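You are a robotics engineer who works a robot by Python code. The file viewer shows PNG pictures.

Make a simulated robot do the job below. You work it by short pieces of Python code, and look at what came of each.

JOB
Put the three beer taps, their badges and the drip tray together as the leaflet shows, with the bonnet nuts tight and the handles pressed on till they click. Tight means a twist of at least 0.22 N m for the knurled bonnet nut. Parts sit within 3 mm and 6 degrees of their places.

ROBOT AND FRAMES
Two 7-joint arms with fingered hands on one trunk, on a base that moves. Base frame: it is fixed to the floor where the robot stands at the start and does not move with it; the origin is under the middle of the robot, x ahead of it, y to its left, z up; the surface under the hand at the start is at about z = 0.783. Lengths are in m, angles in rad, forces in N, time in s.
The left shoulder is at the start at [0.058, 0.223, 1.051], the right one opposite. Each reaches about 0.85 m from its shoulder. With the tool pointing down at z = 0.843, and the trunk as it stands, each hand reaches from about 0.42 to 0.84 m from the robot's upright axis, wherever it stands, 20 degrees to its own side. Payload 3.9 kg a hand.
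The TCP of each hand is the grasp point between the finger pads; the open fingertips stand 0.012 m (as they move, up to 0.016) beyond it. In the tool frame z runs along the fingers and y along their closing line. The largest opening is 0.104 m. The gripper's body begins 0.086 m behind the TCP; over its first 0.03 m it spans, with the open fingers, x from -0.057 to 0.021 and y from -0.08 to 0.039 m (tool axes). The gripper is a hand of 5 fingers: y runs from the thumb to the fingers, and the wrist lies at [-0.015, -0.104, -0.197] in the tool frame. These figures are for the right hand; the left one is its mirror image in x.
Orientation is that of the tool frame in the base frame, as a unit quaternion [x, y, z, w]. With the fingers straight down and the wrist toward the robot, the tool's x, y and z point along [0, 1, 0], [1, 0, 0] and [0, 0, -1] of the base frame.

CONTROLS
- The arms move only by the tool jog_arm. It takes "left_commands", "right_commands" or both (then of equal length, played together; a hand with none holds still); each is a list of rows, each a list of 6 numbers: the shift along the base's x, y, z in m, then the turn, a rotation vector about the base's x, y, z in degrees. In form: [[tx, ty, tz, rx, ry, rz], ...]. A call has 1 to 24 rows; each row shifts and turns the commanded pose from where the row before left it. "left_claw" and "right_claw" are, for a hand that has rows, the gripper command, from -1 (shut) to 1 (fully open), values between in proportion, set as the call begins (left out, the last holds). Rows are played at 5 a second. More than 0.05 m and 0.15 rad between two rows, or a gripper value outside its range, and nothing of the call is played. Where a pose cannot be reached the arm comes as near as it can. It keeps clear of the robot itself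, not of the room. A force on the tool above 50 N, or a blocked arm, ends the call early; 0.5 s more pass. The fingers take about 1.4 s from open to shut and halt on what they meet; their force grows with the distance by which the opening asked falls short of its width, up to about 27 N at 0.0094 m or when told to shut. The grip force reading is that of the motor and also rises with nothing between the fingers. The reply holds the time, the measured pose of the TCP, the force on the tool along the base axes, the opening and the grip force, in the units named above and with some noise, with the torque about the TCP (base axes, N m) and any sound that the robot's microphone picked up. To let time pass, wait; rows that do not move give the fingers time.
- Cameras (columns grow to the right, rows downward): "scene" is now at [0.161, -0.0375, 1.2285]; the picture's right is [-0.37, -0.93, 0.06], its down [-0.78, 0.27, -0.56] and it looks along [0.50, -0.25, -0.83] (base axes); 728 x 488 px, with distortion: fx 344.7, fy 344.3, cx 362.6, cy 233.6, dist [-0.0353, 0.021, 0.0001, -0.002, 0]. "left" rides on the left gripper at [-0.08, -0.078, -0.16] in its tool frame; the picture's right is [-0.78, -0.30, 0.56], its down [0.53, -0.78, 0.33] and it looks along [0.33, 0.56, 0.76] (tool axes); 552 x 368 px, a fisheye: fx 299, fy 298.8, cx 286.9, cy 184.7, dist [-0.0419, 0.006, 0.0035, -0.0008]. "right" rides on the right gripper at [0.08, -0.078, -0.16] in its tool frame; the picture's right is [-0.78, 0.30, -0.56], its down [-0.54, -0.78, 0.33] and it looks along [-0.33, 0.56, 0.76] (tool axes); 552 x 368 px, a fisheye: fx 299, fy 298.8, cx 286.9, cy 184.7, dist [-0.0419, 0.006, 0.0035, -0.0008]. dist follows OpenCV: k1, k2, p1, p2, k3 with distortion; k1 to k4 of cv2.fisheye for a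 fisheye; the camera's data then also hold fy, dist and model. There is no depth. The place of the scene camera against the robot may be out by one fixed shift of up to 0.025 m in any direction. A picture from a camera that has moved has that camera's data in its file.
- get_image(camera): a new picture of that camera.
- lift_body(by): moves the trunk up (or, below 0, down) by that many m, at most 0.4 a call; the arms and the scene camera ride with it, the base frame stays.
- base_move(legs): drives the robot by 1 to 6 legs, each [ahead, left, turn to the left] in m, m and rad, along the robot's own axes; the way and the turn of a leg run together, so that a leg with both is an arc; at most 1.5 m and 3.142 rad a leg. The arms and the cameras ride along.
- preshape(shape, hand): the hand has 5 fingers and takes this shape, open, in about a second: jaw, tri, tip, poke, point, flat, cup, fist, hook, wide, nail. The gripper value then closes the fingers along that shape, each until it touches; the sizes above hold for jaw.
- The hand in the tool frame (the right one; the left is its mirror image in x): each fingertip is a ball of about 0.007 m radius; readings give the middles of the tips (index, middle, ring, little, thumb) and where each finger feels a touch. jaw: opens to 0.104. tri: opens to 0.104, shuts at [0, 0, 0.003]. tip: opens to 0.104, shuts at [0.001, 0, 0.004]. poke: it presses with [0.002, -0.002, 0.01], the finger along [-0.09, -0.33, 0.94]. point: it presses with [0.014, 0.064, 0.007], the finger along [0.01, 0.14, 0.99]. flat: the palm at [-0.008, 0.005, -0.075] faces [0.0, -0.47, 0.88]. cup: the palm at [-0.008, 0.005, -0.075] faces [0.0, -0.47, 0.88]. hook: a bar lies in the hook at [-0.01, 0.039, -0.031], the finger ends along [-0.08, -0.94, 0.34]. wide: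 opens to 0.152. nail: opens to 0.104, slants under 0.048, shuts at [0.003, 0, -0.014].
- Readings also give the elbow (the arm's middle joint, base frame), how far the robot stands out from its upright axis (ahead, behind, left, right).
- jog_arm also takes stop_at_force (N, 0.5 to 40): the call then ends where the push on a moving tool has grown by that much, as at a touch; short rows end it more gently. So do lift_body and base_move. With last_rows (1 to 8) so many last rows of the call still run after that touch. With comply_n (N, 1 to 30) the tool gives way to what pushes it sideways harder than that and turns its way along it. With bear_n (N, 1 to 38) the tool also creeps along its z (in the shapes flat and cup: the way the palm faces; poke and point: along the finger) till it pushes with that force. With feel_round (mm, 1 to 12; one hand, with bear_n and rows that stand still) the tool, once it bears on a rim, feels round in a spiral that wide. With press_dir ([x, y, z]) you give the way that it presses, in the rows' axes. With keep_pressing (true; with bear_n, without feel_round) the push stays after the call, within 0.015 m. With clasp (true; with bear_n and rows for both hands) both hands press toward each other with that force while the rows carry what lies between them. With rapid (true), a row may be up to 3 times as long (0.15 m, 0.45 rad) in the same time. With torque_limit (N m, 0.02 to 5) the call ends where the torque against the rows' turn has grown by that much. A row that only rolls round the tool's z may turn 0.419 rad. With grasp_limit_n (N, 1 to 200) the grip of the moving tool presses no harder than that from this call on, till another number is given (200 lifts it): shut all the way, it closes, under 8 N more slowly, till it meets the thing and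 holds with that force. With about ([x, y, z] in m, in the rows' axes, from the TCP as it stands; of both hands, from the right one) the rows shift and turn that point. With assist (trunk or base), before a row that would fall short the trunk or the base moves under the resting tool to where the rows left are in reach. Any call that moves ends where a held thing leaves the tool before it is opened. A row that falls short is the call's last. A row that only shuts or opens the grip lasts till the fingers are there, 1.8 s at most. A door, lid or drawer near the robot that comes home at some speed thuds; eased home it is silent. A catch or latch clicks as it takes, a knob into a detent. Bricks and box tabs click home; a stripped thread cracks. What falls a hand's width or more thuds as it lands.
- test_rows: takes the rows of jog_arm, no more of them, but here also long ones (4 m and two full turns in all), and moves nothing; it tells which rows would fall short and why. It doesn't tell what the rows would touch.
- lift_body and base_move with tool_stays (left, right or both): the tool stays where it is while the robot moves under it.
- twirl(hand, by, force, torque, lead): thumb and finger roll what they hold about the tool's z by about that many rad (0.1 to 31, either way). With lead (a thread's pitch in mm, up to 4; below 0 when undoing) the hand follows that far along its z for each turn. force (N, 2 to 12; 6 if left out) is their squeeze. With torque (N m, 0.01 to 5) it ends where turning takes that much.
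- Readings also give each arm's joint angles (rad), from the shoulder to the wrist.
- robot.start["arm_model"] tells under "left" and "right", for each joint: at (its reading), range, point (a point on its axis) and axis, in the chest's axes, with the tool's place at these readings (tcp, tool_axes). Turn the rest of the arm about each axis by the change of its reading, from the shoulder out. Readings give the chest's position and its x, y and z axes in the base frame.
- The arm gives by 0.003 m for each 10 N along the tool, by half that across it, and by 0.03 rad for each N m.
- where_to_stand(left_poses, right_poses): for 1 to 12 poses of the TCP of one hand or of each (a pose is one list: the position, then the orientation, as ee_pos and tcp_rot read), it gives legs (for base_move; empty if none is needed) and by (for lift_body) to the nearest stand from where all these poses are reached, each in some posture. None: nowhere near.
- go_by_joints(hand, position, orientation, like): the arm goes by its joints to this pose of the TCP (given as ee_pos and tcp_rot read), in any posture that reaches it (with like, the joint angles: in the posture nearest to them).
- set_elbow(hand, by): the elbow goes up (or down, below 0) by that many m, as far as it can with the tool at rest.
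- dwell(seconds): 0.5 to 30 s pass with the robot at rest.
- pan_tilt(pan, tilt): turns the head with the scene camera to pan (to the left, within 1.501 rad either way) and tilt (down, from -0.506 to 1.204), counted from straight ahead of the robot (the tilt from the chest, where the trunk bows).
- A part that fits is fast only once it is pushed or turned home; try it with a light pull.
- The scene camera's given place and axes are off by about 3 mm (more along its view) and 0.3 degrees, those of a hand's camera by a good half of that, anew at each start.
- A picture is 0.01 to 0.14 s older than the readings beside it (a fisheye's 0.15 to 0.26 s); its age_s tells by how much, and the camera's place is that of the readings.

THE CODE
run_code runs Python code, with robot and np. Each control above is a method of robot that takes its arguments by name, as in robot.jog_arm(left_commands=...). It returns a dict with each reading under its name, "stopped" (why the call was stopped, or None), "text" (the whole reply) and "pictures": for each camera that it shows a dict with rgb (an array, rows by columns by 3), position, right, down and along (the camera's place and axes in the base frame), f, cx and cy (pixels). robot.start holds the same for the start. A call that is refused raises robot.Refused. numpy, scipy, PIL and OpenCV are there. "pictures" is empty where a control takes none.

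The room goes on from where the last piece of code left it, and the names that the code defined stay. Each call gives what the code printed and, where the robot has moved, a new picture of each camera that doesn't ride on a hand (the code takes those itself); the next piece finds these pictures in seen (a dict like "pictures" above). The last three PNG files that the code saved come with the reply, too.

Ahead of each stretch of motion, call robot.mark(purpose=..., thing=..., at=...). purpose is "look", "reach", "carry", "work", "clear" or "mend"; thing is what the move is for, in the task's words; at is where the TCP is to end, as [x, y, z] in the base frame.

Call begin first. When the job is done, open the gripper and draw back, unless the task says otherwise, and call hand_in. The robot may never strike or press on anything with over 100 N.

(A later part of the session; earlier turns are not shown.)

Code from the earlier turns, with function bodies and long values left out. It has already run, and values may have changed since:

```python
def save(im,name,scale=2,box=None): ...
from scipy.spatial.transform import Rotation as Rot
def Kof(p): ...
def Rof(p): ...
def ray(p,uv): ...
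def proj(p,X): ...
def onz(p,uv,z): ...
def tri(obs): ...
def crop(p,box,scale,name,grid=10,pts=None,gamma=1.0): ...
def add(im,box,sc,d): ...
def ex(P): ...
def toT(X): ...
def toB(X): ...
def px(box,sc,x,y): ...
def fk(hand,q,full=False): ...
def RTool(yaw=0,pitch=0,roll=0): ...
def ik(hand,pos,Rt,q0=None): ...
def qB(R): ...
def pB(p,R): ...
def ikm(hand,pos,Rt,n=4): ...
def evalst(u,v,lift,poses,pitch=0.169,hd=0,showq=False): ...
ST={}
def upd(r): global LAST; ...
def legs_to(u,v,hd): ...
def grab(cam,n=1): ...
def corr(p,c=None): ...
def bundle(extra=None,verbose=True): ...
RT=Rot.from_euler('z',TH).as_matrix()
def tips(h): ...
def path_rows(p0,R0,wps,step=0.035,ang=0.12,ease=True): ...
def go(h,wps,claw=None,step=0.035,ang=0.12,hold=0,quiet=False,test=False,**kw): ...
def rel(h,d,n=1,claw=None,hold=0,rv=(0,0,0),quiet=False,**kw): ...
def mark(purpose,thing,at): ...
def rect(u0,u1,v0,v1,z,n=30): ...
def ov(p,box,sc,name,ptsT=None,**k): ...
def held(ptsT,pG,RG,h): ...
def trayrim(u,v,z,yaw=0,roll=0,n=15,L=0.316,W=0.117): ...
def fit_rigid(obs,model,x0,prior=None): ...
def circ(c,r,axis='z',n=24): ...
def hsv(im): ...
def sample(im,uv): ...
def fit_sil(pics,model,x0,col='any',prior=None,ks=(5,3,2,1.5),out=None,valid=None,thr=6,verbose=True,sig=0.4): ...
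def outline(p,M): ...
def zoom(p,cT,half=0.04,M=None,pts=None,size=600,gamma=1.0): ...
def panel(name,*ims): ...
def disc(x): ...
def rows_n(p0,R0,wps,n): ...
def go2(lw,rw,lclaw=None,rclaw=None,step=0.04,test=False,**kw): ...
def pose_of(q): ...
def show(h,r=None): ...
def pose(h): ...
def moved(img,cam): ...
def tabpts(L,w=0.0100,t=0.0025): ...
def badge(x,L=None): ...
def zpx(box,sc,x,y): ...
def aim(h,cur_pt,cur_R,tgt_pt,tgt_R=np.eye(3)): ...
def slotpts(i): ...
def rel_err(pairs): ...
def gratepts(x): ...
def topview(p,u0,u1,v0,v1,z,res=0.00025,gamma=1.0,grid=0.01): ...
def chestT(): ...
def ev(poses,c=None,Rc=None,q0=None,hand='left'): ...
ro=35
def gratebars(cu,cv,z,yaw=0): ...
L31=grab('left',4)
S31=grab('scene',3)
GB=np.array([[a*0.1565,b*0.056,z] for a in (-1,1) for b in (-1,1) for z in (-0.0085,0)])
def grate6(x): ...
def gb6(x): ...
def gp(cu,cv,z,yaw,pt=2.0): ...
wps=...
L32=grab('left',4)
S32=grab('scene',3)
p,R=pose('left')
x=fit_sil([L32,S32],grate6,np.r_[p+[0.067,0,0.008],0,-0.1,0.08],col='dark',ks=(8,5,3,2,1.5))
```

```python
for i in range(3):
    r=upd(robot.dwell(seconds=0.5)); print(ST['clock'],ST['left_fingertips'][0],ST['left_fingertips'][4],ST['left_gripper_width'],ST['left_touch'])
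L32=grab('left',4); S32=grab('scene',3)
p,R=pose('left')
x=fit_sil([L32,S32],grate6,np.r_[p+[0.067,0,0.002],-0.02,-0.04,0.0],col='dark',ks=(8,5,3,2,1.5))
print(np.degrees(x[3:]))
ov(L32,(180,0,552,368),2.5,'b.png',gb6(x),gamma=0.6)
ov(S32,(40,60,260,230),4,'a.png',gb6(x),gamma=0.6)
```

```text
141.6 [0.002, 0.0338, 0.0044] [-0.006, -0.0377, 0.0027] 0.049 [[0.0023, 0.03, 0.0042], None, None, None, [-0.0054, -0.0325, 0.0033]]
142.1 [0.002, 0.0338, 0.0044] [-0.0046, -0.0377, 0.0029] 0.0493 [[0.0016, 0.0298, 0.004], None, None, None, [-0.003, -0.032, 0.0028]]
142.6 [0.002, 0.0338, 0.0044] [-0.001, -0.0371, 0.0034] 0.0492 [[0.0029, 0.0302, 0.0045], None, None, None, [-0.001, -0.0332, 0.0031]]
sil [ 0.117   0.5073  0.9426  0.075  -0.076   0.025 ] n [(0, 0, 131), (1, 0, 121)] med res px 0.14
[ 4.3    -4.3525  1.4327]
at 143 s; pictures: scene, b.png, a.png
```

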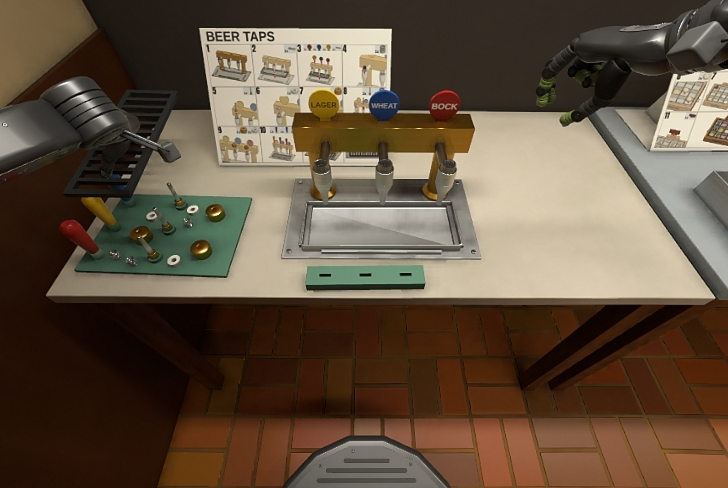

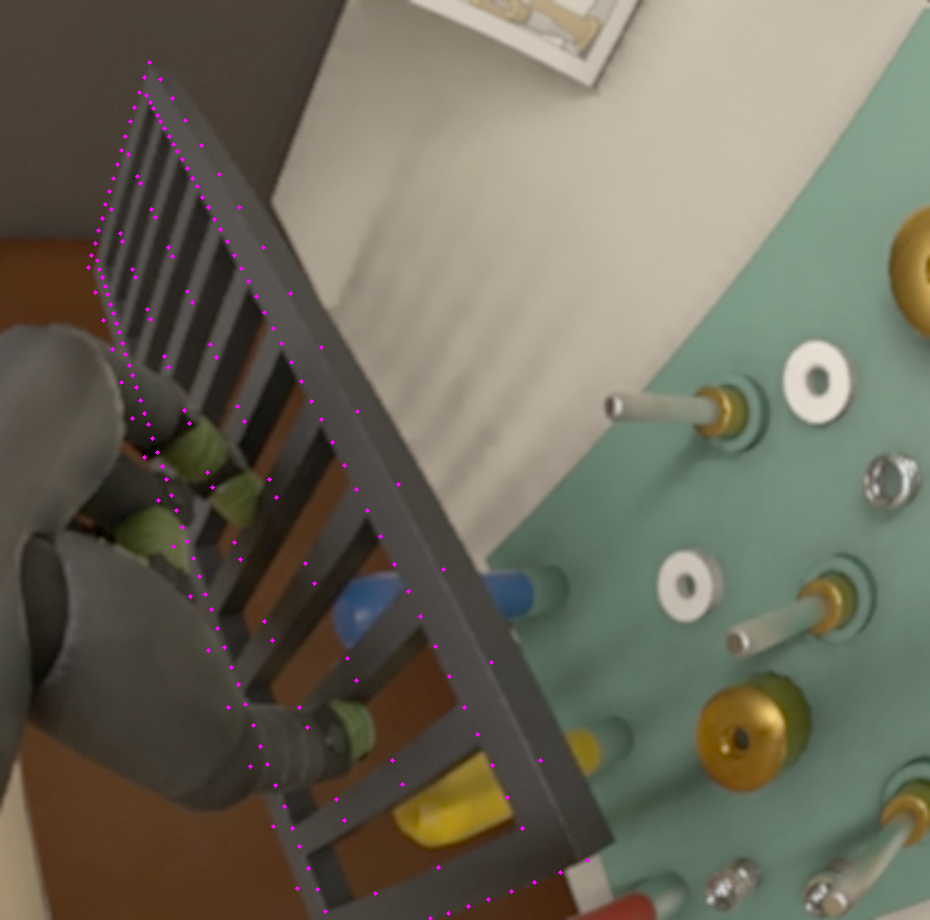

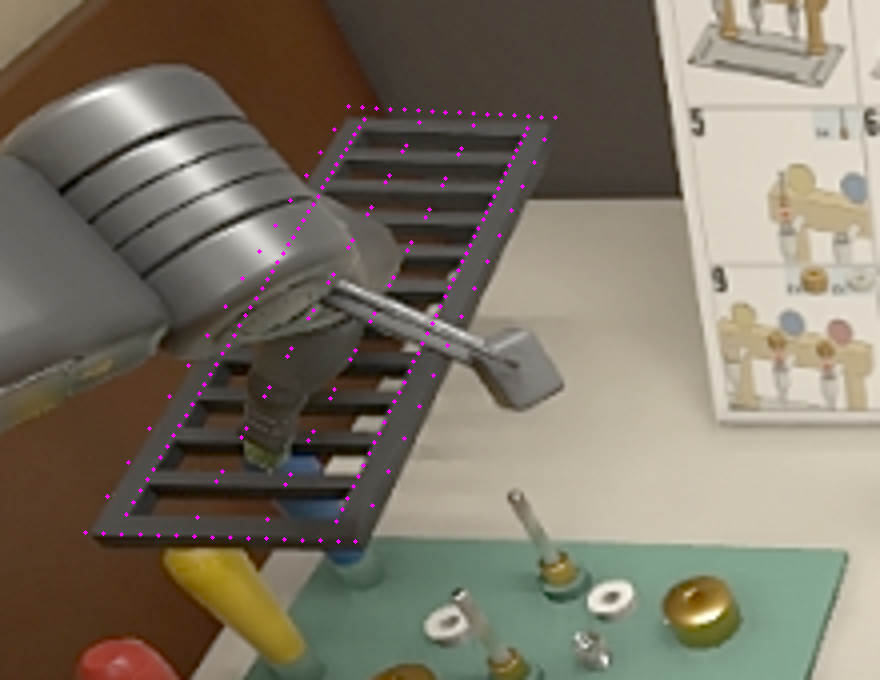

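```python
def gp(cu,cv,z,yaw,pt=0.0):
    return np.array([cu,cv,z])-0.067*np.array([np.cos(np.radians(yaw)),np.sin(np.radians(yaw)),0]),RTool(yaw,pt,ro)
go('left',[gp(0.03,0.46,0.94,-8,1),gp(-0.07,0.36,0.925,-32),gp(-0.11,0.28,0.875,-50),gp(-0.12,0.22,0.85,-60)],step=0.022,ang=0.07,hold=1)
print(ST['left_fingertips'][0],ST['left_fingertips'][4])
L33=grab('left',3); S33=grab('scene',3)
def fit_grate(pics,yaw):
    p,R=pose('left'); t=tips('left'); d=t[0]-t[4]; d/=np.linalg.norm(d)
    Rg=Rot.from_euler('ZY',[np.arctan2(d[1],d[0]),-np.arcsin(d[2])-0.015]); x0=np.r_[(t[0]+t[4])/2+0.0675*d+[0,0,0.004],Rg.as_rotvec()]
    x=fit_sil(pics,grate6,x0,col='dark',ks=(6,4,3,2,1.5),prior=lambda x:np.r_[(x[:3]-x0[:3])/0.002,(x[3:]-x0[3:])/0.02])
    print('init',x0[:3],Rg.as_euler('ZYX',degrees=True),'fit',x[:3],Rot.from_rotvec(x[3:]).as_euler('ZYX',degrees=True)); return x
x=fit_grate([L33,S33],-60)
ov(L33,(180,0,552,368),2.5,'b.png',gb6(x),gamma=0.6)
ov(S33,(130,120,490,350),3.5,'a.png',gb6(x),gamma=0.6)
```

```text
left t146.8 pos [-0.1541  0.2781  0.8507] (rd [-0.4  0.4 -0.9] ) ypr [-60.    0.1  35. ] F [-0.7 -0.6 -1.3] M [ 0.05  0.05 -0.01] w 0.0494 gf 27.0 elb [-0.45  0.56  1.13] q [ 1.37  1.32 -1.84  2.3  -2.82  0.68 -2.82] 
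   | left_touch: [[0.0014, 0.0307, 0.0036], -, -, -, [-0.0009, -0.0332, 0.0032]]
[-0.0003, 0.0335, 0.0045] [-0.001, -0.0371, 0.0034]
sil [-0.1242  0.2258  0.8561  0.0049 -0.0081 -1.0196] n [(0, 0, 409), (1, 0, 263)] med res px 0.18
init [-0.1187  0.2227  0.8507] [-58.9757  -0.5865   0.    ] fit [-0.1242  0.2258  0.8561] [-58.4186  -0.2562   0.4494]
at 147 s; pictures: scene, b.png, a.png
```

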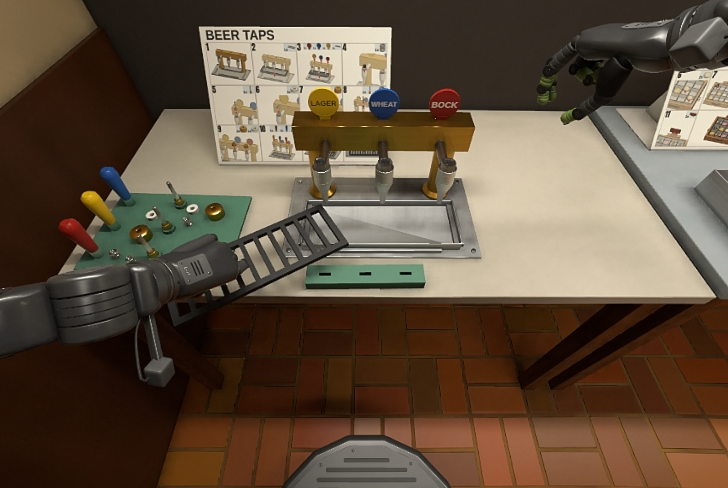

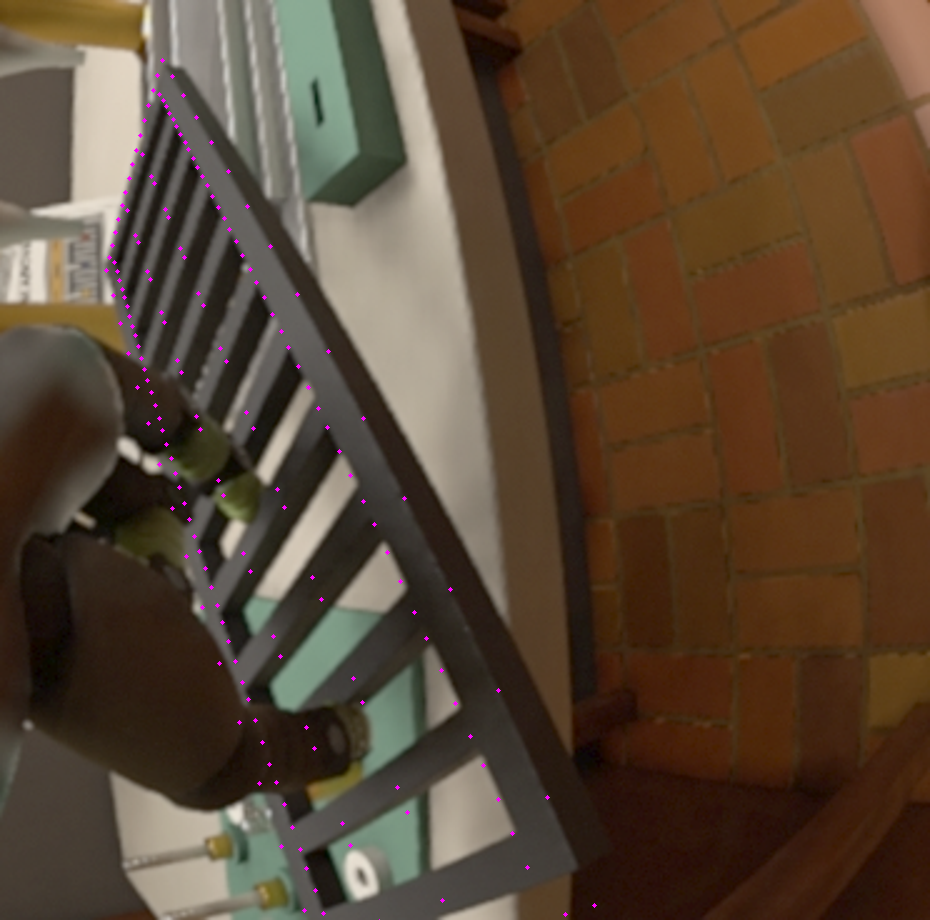

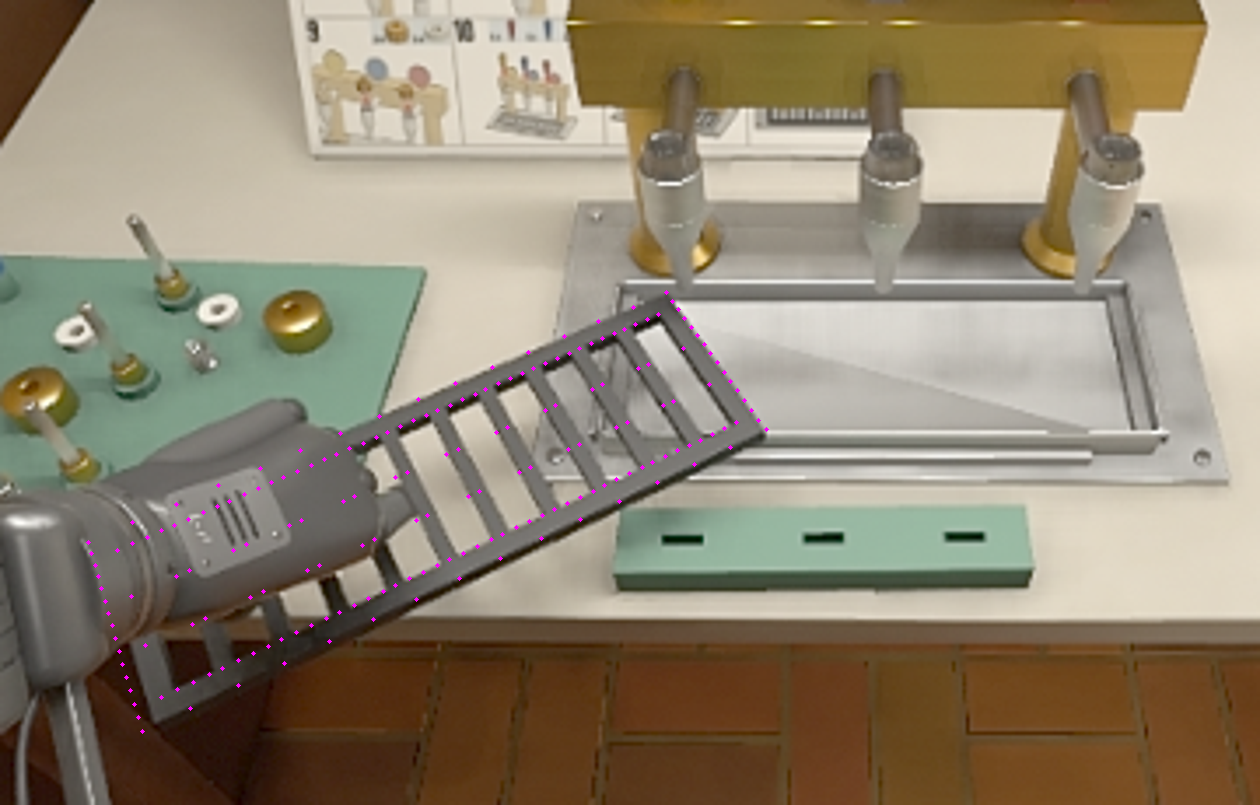

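```python
go('left',[gp(-0.11,0.13,0.843,-73),gp(-0.08,0.03,0.838,-86),gp(-0.045,0.0,0.832,-90)],step=0.02,ang=0.07,hold=2)
print(ST['left_fingertips'][0],ST['left_fingertips'][4])
L34=grab('left',3); S34=grab('scene',4); R34=grab('right',3)
x=fit_grate([S34],-90)
ov(L34,(0,0,552,368),2,'b.png',gb6(x),gamma=0.6)
ov(S34,(230,130,500,330),5,'a.png',gb6(x),gamma=0.6)
ov(R34,(0,0,552,368),2,'c.png',gamma=0.8)
```

```text
left t150.9 pos [-0.0433  0.0663  0.8319] (rd [ 0.2  0.7 -0.5] ) ypr [-90.1   0.   35.1] F [ 1.6 -0.1 -0.9] M [-0.1  -0.02  0.09] w 0.0506 gf 27.1 elb [-0.26  0.41  1.16] q [ 1.65  0.57 -2.12  1.75 -2.46  0.28 -3.03] 
   | left_mean force: [-0.11, -0.11, -1.73]
   | left_touch: [[-0.0048, 0.0307, 0.0039], -, -, -, [0.0003, -0.0321, 0.0031]]
[-0.0039, 0.0334, 0.0045] [-0.0001, -0.0369, 0.0027]
sil [-0.0451  0.0023  0.8242  0.0399  0.0279 -1.6177] n [(0, 0, 268)] med res px 0.21
init [-0.0451  0.0007  0.8283] [-91.8377   2.0852  -0.    ] fit [-0.0451  0.0023  0.8242] [-92.6979   2.4669   0.3792]
at 151 s; pictures: scene, b.png, a.png, c.png
```

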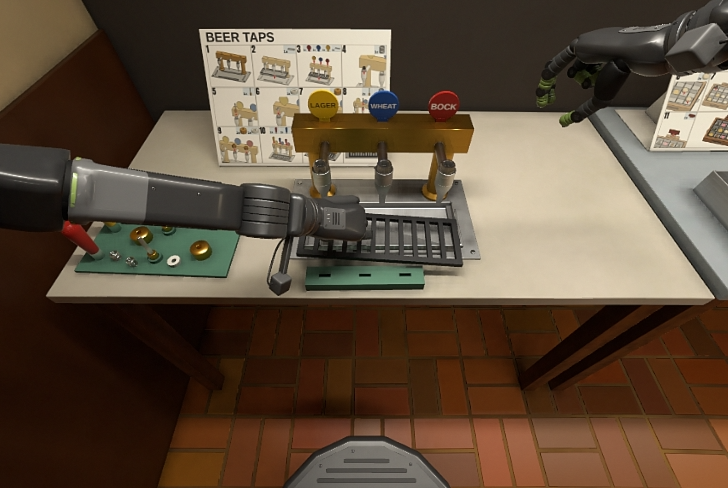

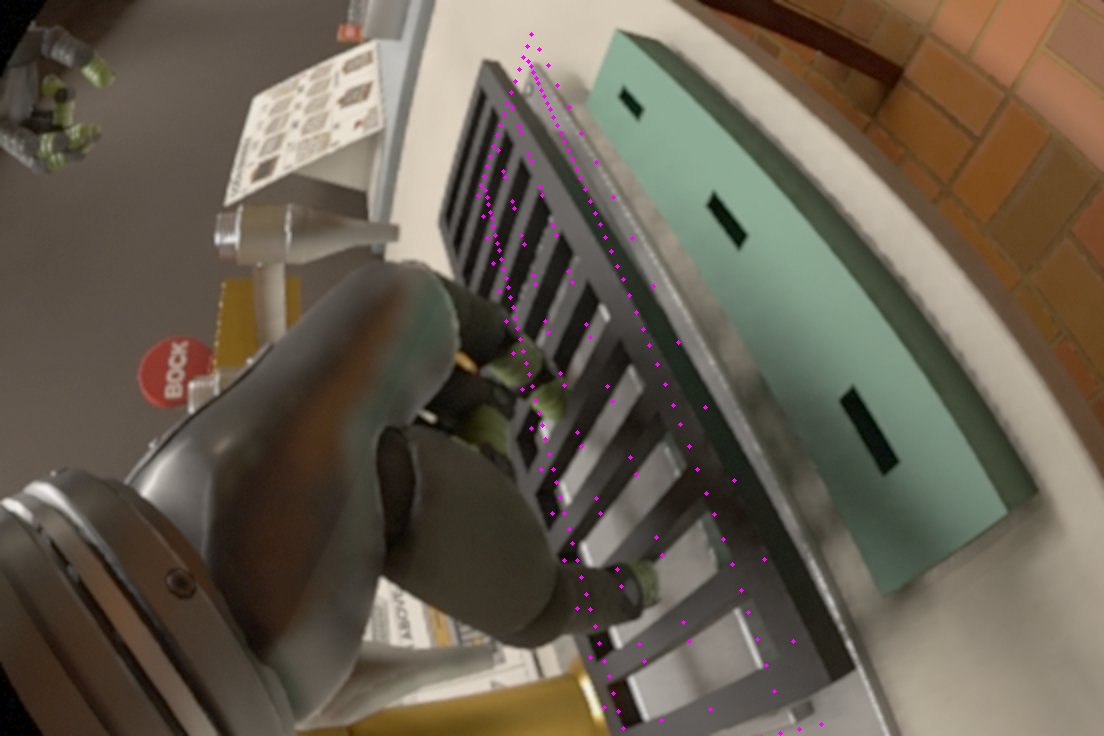

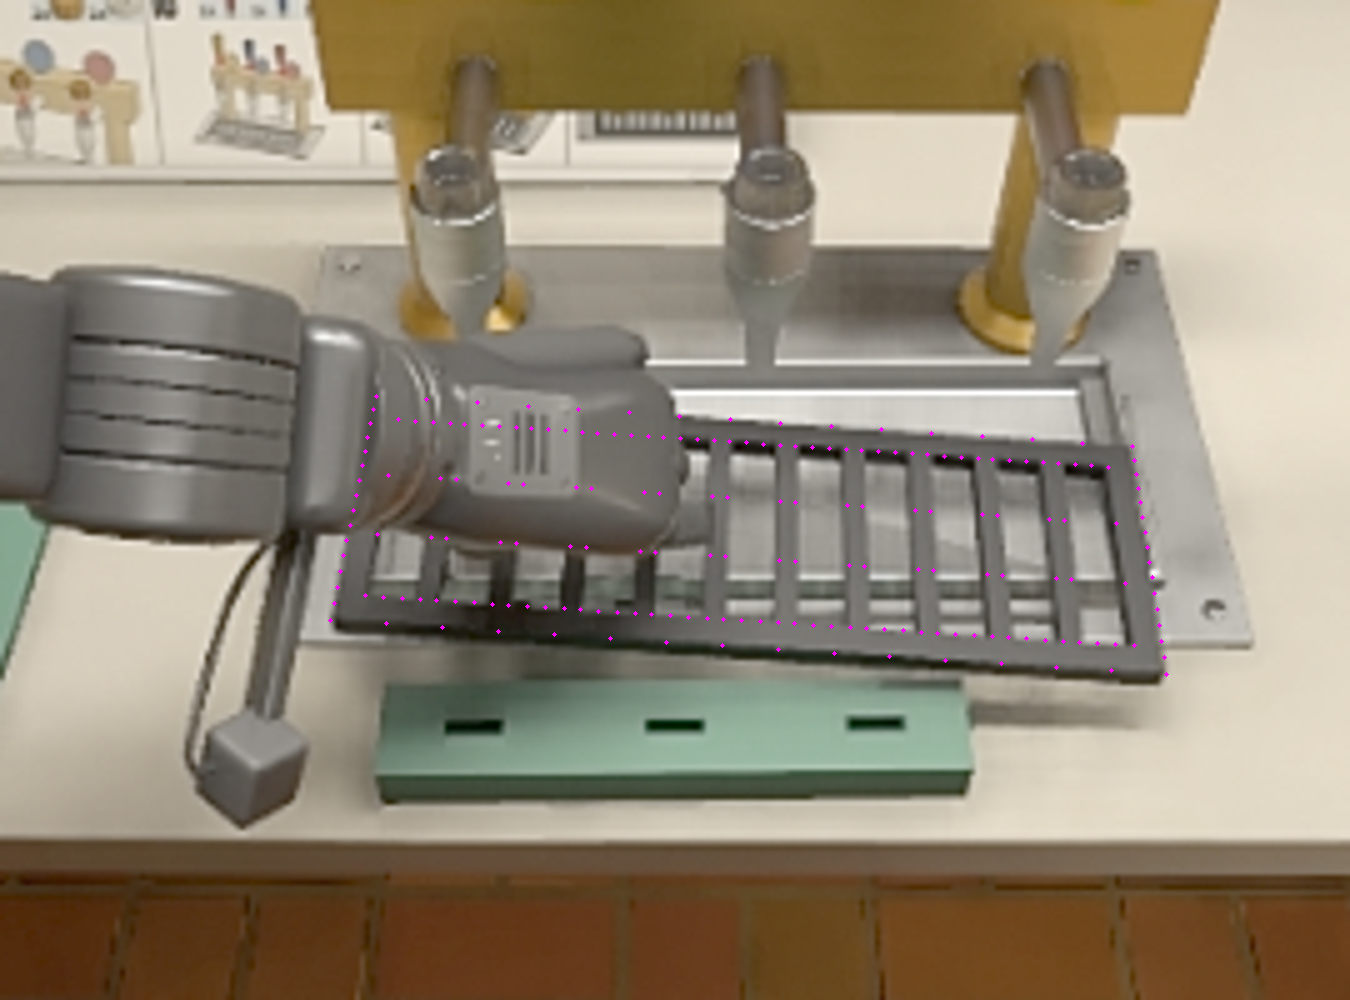

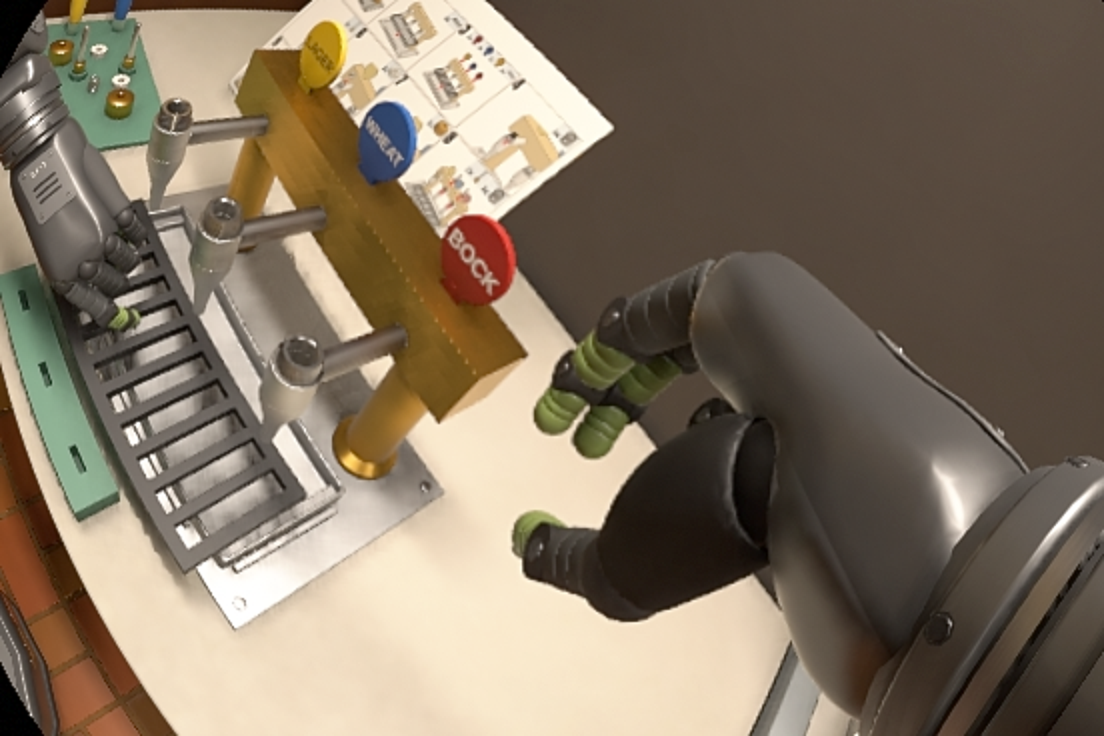

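```python
def onv(p,uv,v):
    q=corr(p); d=ray(q,uv)@RT; o=toT(q['position']); return o+d*(v-o[1])/d[1]
for uv in [(37,60),(43,68),(52,82),(60,97),(67,101),(73,112)]:
    print(uv,[onv(R34,uv,v).round(3).tolist() for v in (0.04,0.07,0.11,0.14)])
for uv in [px((230,130),5,470,338),px((230,130),5,540,328),px((230,130),5,630,326)]:
    print(np.round(uv),[toT(onz(corr(S34),uv,z)).round(3).tolist() for z in (0.90,0.92,0.94)])
ov(R34,(0,10,240,330),4,'c.png',np.vstack([gb6(x),trayrim(0,0,0.812,L=0.32,W=0.12)]),gamma=0.8,grid=10)
```

```text
(37, 60) [[-0.1, 0.04, 1.021], [-0.093, 0.07, 0.999], [-0.084, 0.11, 0.969], [-0.077, 0.14, 0.947]]
(43, 68) [[-0.091, 0.04, 1.009], [-0.083, 0.07, 0.985], [-0.073, 0.11, 0.954], [-0.065, 0.14, 0.93]]
(52, 82) [[-0.077, 0.04, 0.986], [-0.067, 0.07, 0.96], [-0.055, 0.11, 0.925], [-0.045, 0.14, 0.899]]
(60, 97) [[-0.063, 0.04, 0.959], [-0.052, 0.07, 0.93], [-0.037, 0.11, 0.891], [-0.026, 0.14, 0.862]]
(67, 101) [[-0.051, 0.04, 0.949], [-0.039, 0.07, 0.919], [-0.023, 0.11, 0.879], [-0.01, 0.14, 0.849]]
(73, 112) [[-0.039, 0.04, 0.926], [-0.025, 0.07, 0.894], [-0.007, 0.11, 0.85], [0.006, 0.14, 0.817]]
[324. 197.] [[-0.015, 0.109, 0.9], [-0.035, 0.105, 0.92], [-0.054, 0.102, 0.94]]
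[338. 195.] [[-0.01, 0.083, 0.9], [-0.03, 0.081, 0.92], [-0.05, 0.079, 0.94]]
[356. 195.] [[-0.009, 0.05, 0.9], [-0.029, 0.049, 0.92], [-0.049, 0.049, 0.94]]
at 151 s; pictures: c.png
```

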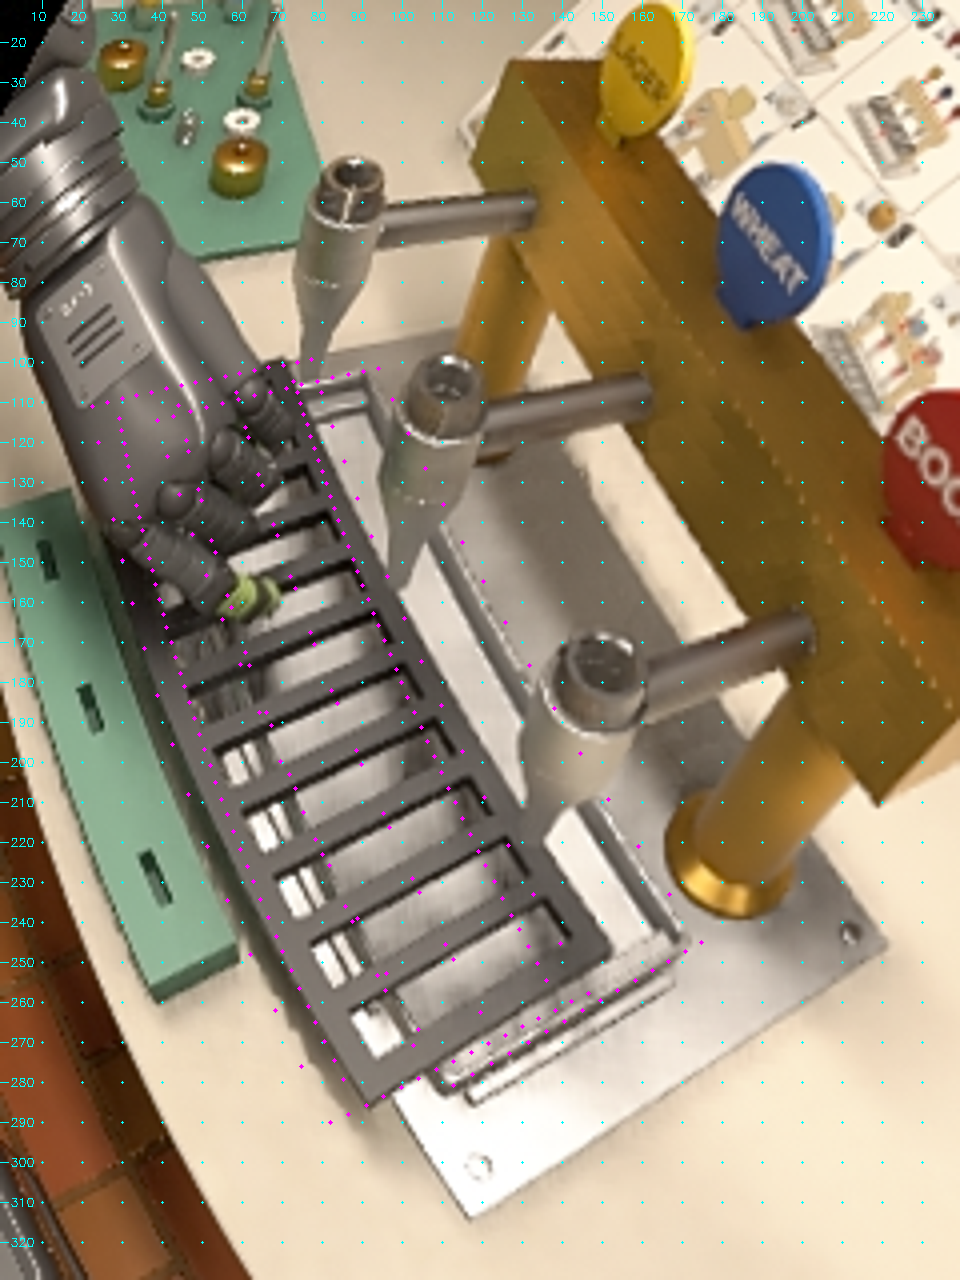

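```python
go('left',[([-0.015,0.0675,0.828],RTool(-89.5,0,37)),([0.003,0.068,0.823],RTool(-89.5,-0.5,39)),([0.003,0.068,0.817],None)],step=0.008,hold=2,stop_at_force=4)
print(ST['left_fingertips'][0],ST['left_fingertips'][4])
L35=grab('left',3); S35=grab('scene',4); R35=grab('right',3)
ov(L35,(100,0,552,368),2.5,'b.png',gamma=0.6)
ov(S35,(280,160,490,280),6.5,'a.png',gamma=0.6)
ov(R35,(0,10,240,330),3.5,'c.png',gamma=0.8)
```

```text
left t154.0 pos [0.0021 0.067  0.8188] (rd [-0.3  0.1 -0.4] ) ypr [-89.3  -0.7  38.9] F [ 0.7  0.5 -0.8] M [ 0.13  0.03 -0.1 ] w 0.0502 gf 27.3 elb [-0.25  0.38  1.15] q [ 1.62  0.49 -2.14  1.58 -2.56  0.21 -2.96] STOP: stopped in row 10 (left hand): the force on the tool changed by as much as was asked; the commanded pose now lies on the row's line, as far along as the tool got
   | left_mean force: [-2.27, 1.46, 3.38]
   | left_touch: [[-0.0022, 0.0303, 0.0029], -, -, -, [-0.0025, -0.0329, 0.0032]]
   | stopped in row 10 (left hand): the force on the tool changed by as much as was asked; the commanded pose now lies on the row's line, as far along as the tool got
[-0.0028, 0.0349, 0.0039] [-0.0018, -0.0364, 0.0032]
at 154 s; pictures: scene, b.png, a.png, c.png
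```

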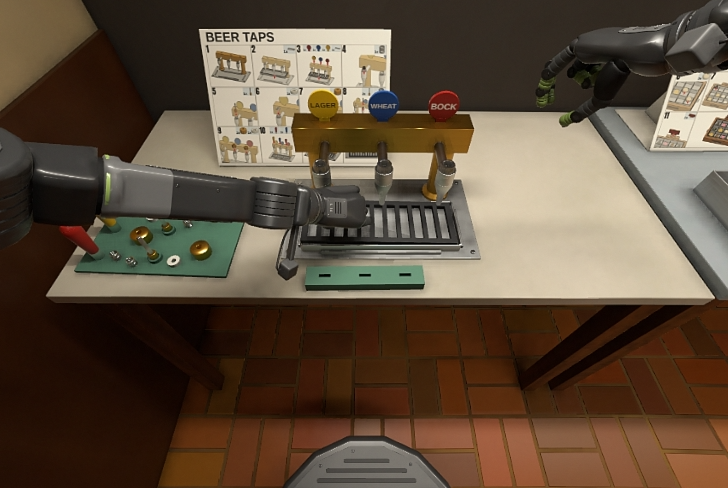

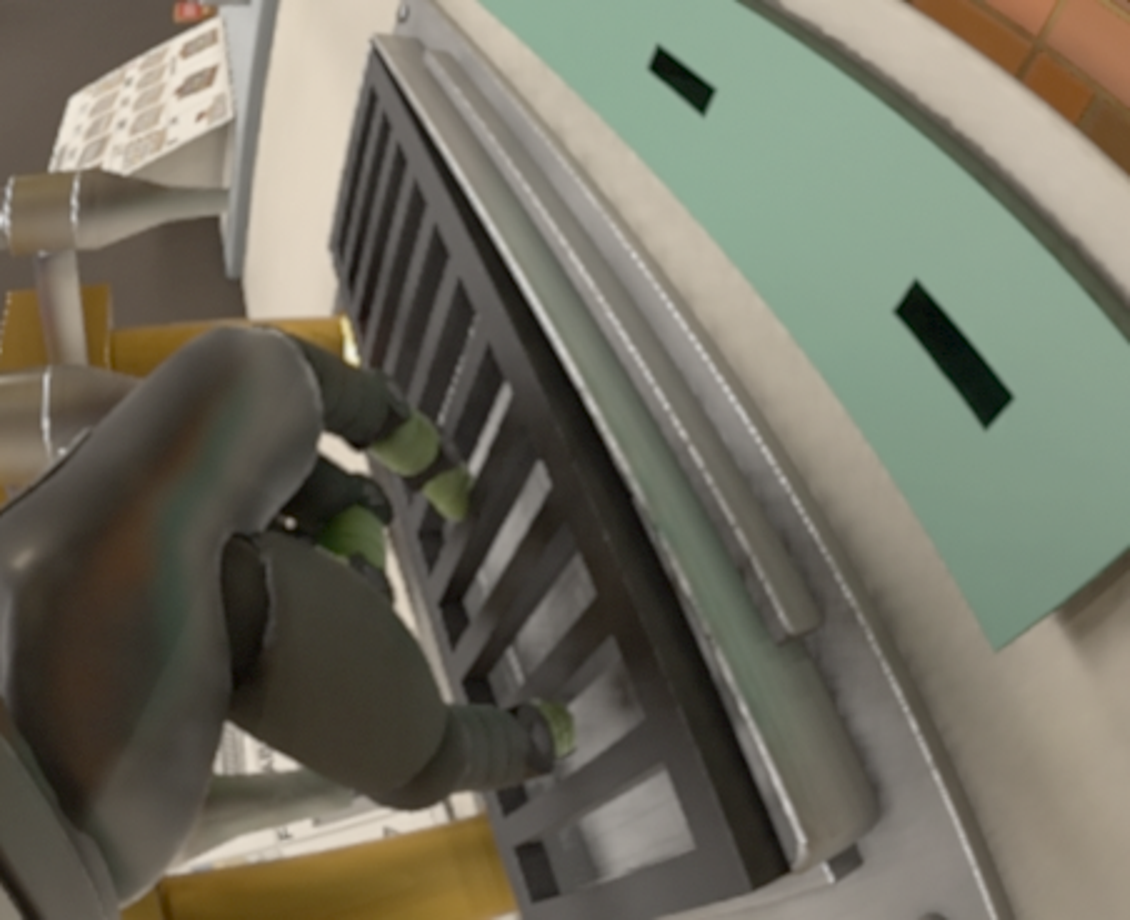

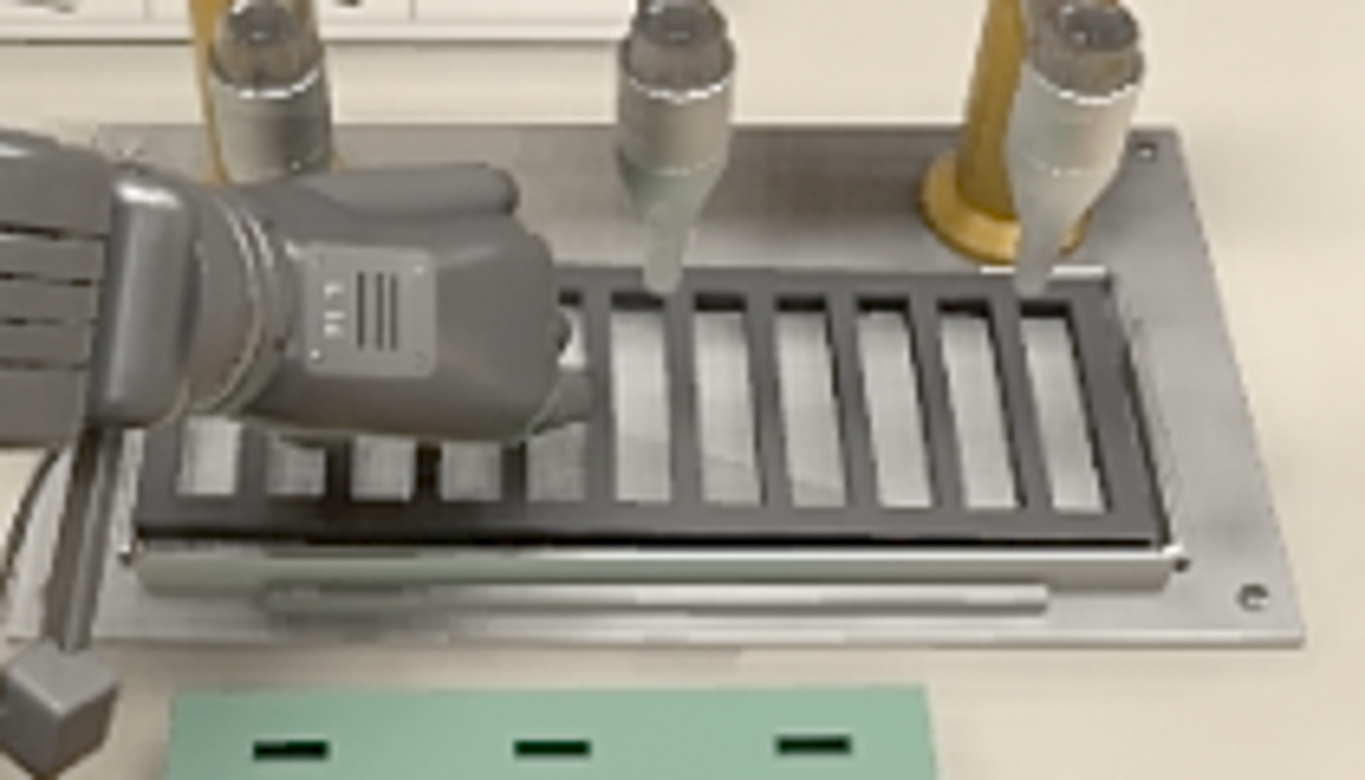

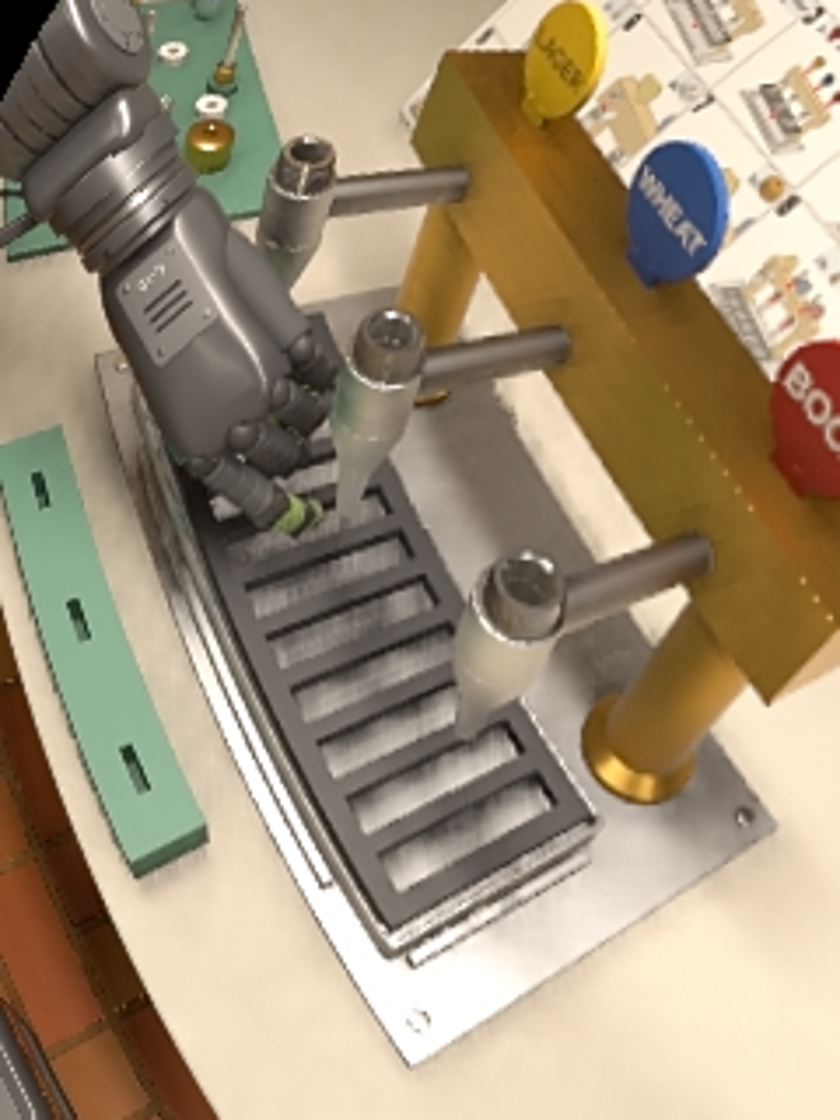

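```python
rel('left',[-0.002,-0.002,-0.001],rv=(0,0,-0.5),n=3,hold=1)
rel('left',[0,0,-0.008],rv=(0,2,0),n=6,hold=1,stop_at_force=4)
print(ST['left_fingertips'][0],ST['left_fingertips'][4])
L35=grab('left',3); S35=grab('scene',4); R35=grab('right',3)
ov(L35,(100,0,552,368),2.5,'b.png',gamma=0.6)
ov(S35,(280,160,490,280),6.5,'a.png',gamma=0.6)
ov(R35,(0,60,200,310),4,'c.png',gamma=0.8)
```

```text
left t154.8 pos [0.0008 0.0663 0.8187] (rd [-0.2  0.8 -1.3] ) ypr [-89.7  -1.   38.9] F [0.5 1.4 2.8] M [ 0.15  0.03 -0.02] w 0.0497 gf 27.3 elb [-0.25  0.38  1.15] q [ 1.62  0.49 -2.15  1.58 -2.56  0.21 -2.97] 
   | left_touch: [[-0.0024, 0.0294, 0.0044], -, -, -, [-0.0013, -0.033, 0.0029]]
left t156.1 pos [0.0002 0.0649 0.8177] (rd [ 0.8  0.3 -0.6] ) ypr [-89.9  -0.8  38.2] F [ 0.1 -0.9 -2.3] M [ 0.09  0.02 -0.08] w 0.0503 gf 26.7 elb [-0.25  0.38  1.15] q [ 1.63  0.48 -2.17  1.57 -2.54  0.19 -2.96] STOP: stopped in row 4 (left hand): the force on the tool changed by as much as was asked; the commanded pose now lies on the row's line, as far along as the tool got
   | left_touch: [[-0.0022, 0.0295, 0.0037], -, -, -, [-0.0045, -0.0327, 0.0026]]
   | stopped in row 4 (left hand): the force on the tool changed by as much as was asked; the commanded pose now lies on the row's line, as far along as the tool got
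[-0.0028, 0.0349, 0.0039] [-0.0042, -0.0366, 0.0032]
at 156 s; pictures: scene, b.png, a.png, c.png
```

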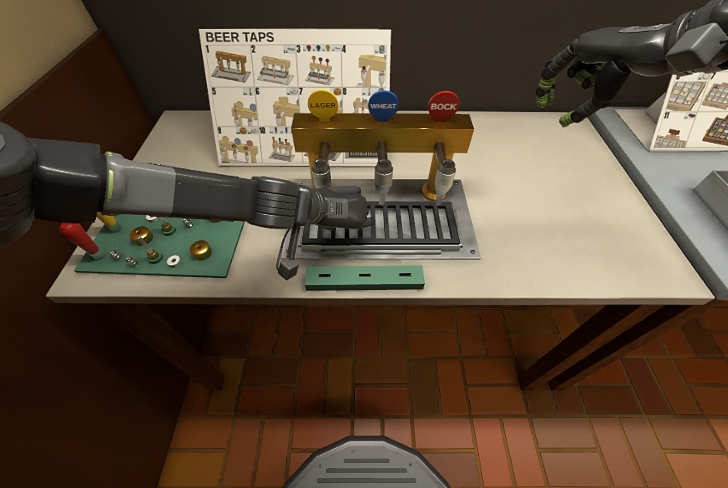

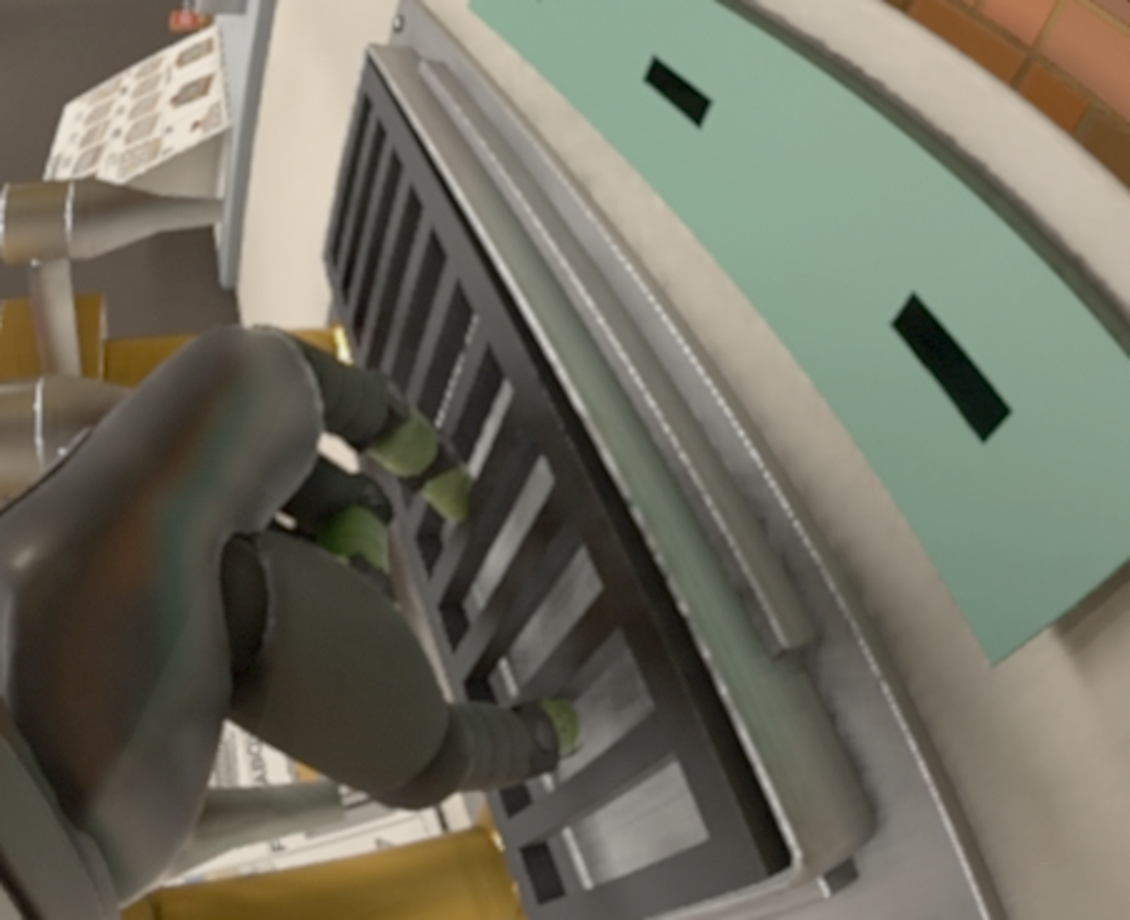

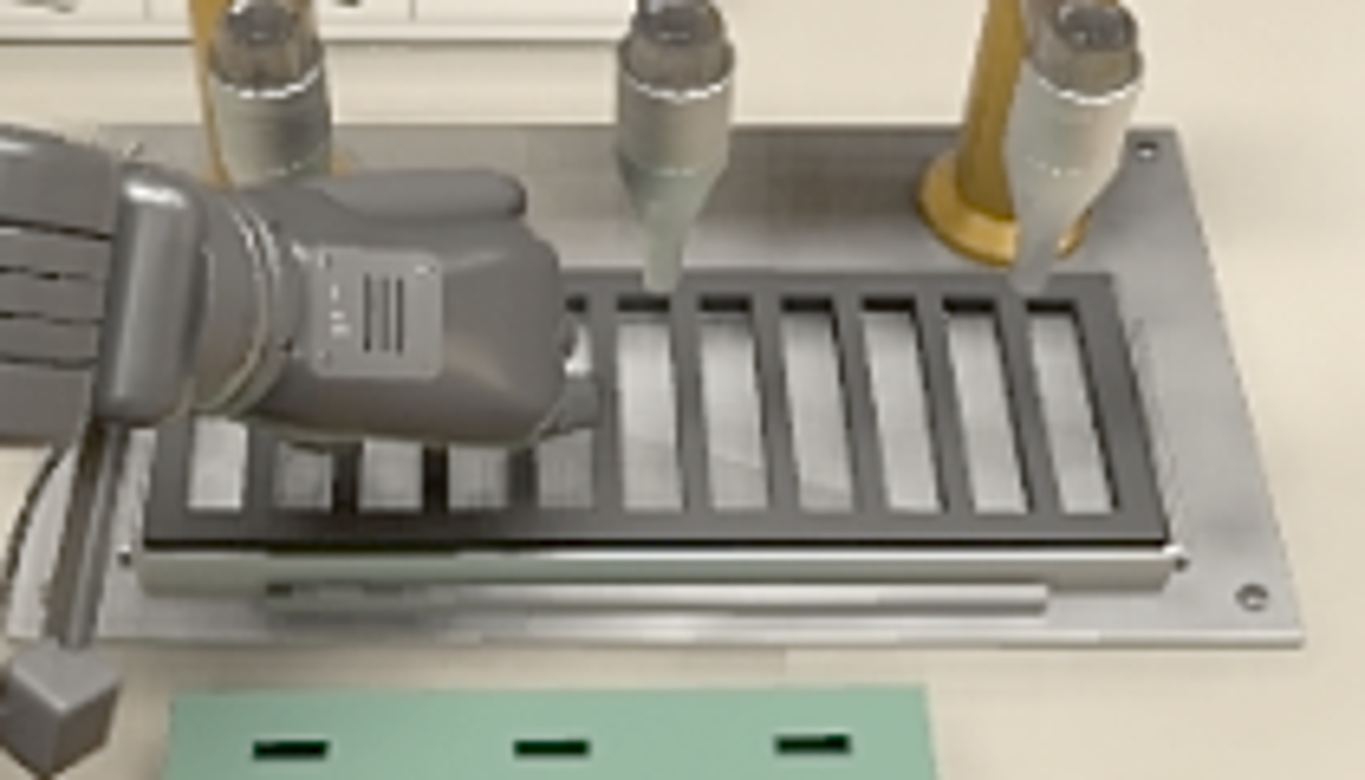

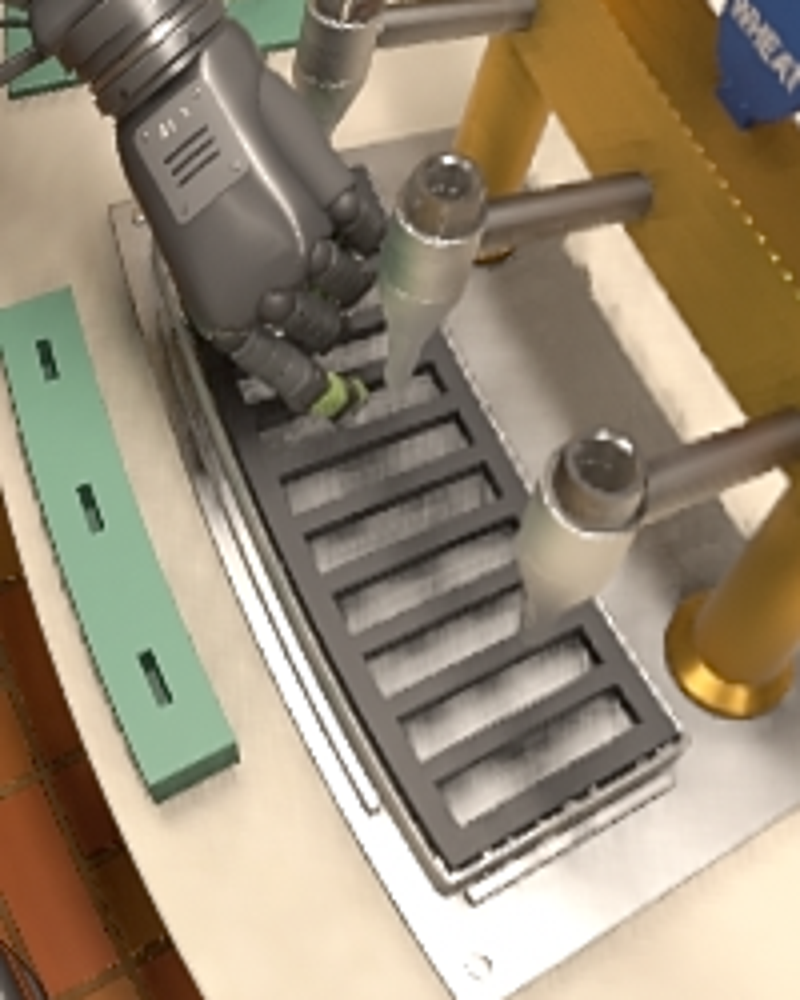

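```python
rel('left',[0,0,-0.008],rv=(0,1.5,0),n=6,hold=1,stop_at_force=5)
mark('clear','grate',[-0.12,0.10,0.88])
rel('left',[0,0,0],claw=0.27,hold=1)
print(tips('left'))
L35=grab('left',3); S35=grab('scene',4); R35=grab('right',3)
ov(L35,(100,0,552,368),2.5,'b.png',gamma=0.6)
ov(S35,(280,160,490,280),6.5,'a.png',gamma=0.6)
```

```text
left t157.7 pos [-0.0001  0.0651  0.8122] (rd [-0.1 -0.1 -0.4] ) ypr [-89.9  -0.6  36.6] F [ 0.  -0.3  1.5] M [-0.06 -0.   -0.13] w 0.0502 gf 26.8 elb [-0.25  0.38  1.16] q [ 1.65  0.45 -2.21  1.54 -2.5   0.15 -2.96] 
   | left_touch: [[-0.0021, 0.0308, 0.004], -, -, -, [-0.0049, -0.0324, 0.0031]]
left t159.3 pos [-0.0007  0.0645  0.8108] (rd [ 0.2  1.2 -0.5] ) ypr [-90.   -0.7  36.5] F [-0.3 -0.3  0. ] M [-0.03 -0.01 -0.02] w 0.066 gf 0.0 elb [-0.24  0.38  1.16] q [ 1.65  0.45 -2.21  1.54 -2.5   0.15 -2.96] 
   | left_mean force: [0.06, -0.03, 0.51]
[[ 0.0017  0.0252  0.8074]
 [-0.0226  0.0683  0.8548]
 [-0.0138  0.0707  0.8715]
 [-0.0097  0.0716  0.8822]
 [ 0.0009  0.1041  0.8088]]
at 159 s; pictures: scene, b.png, a.png
```

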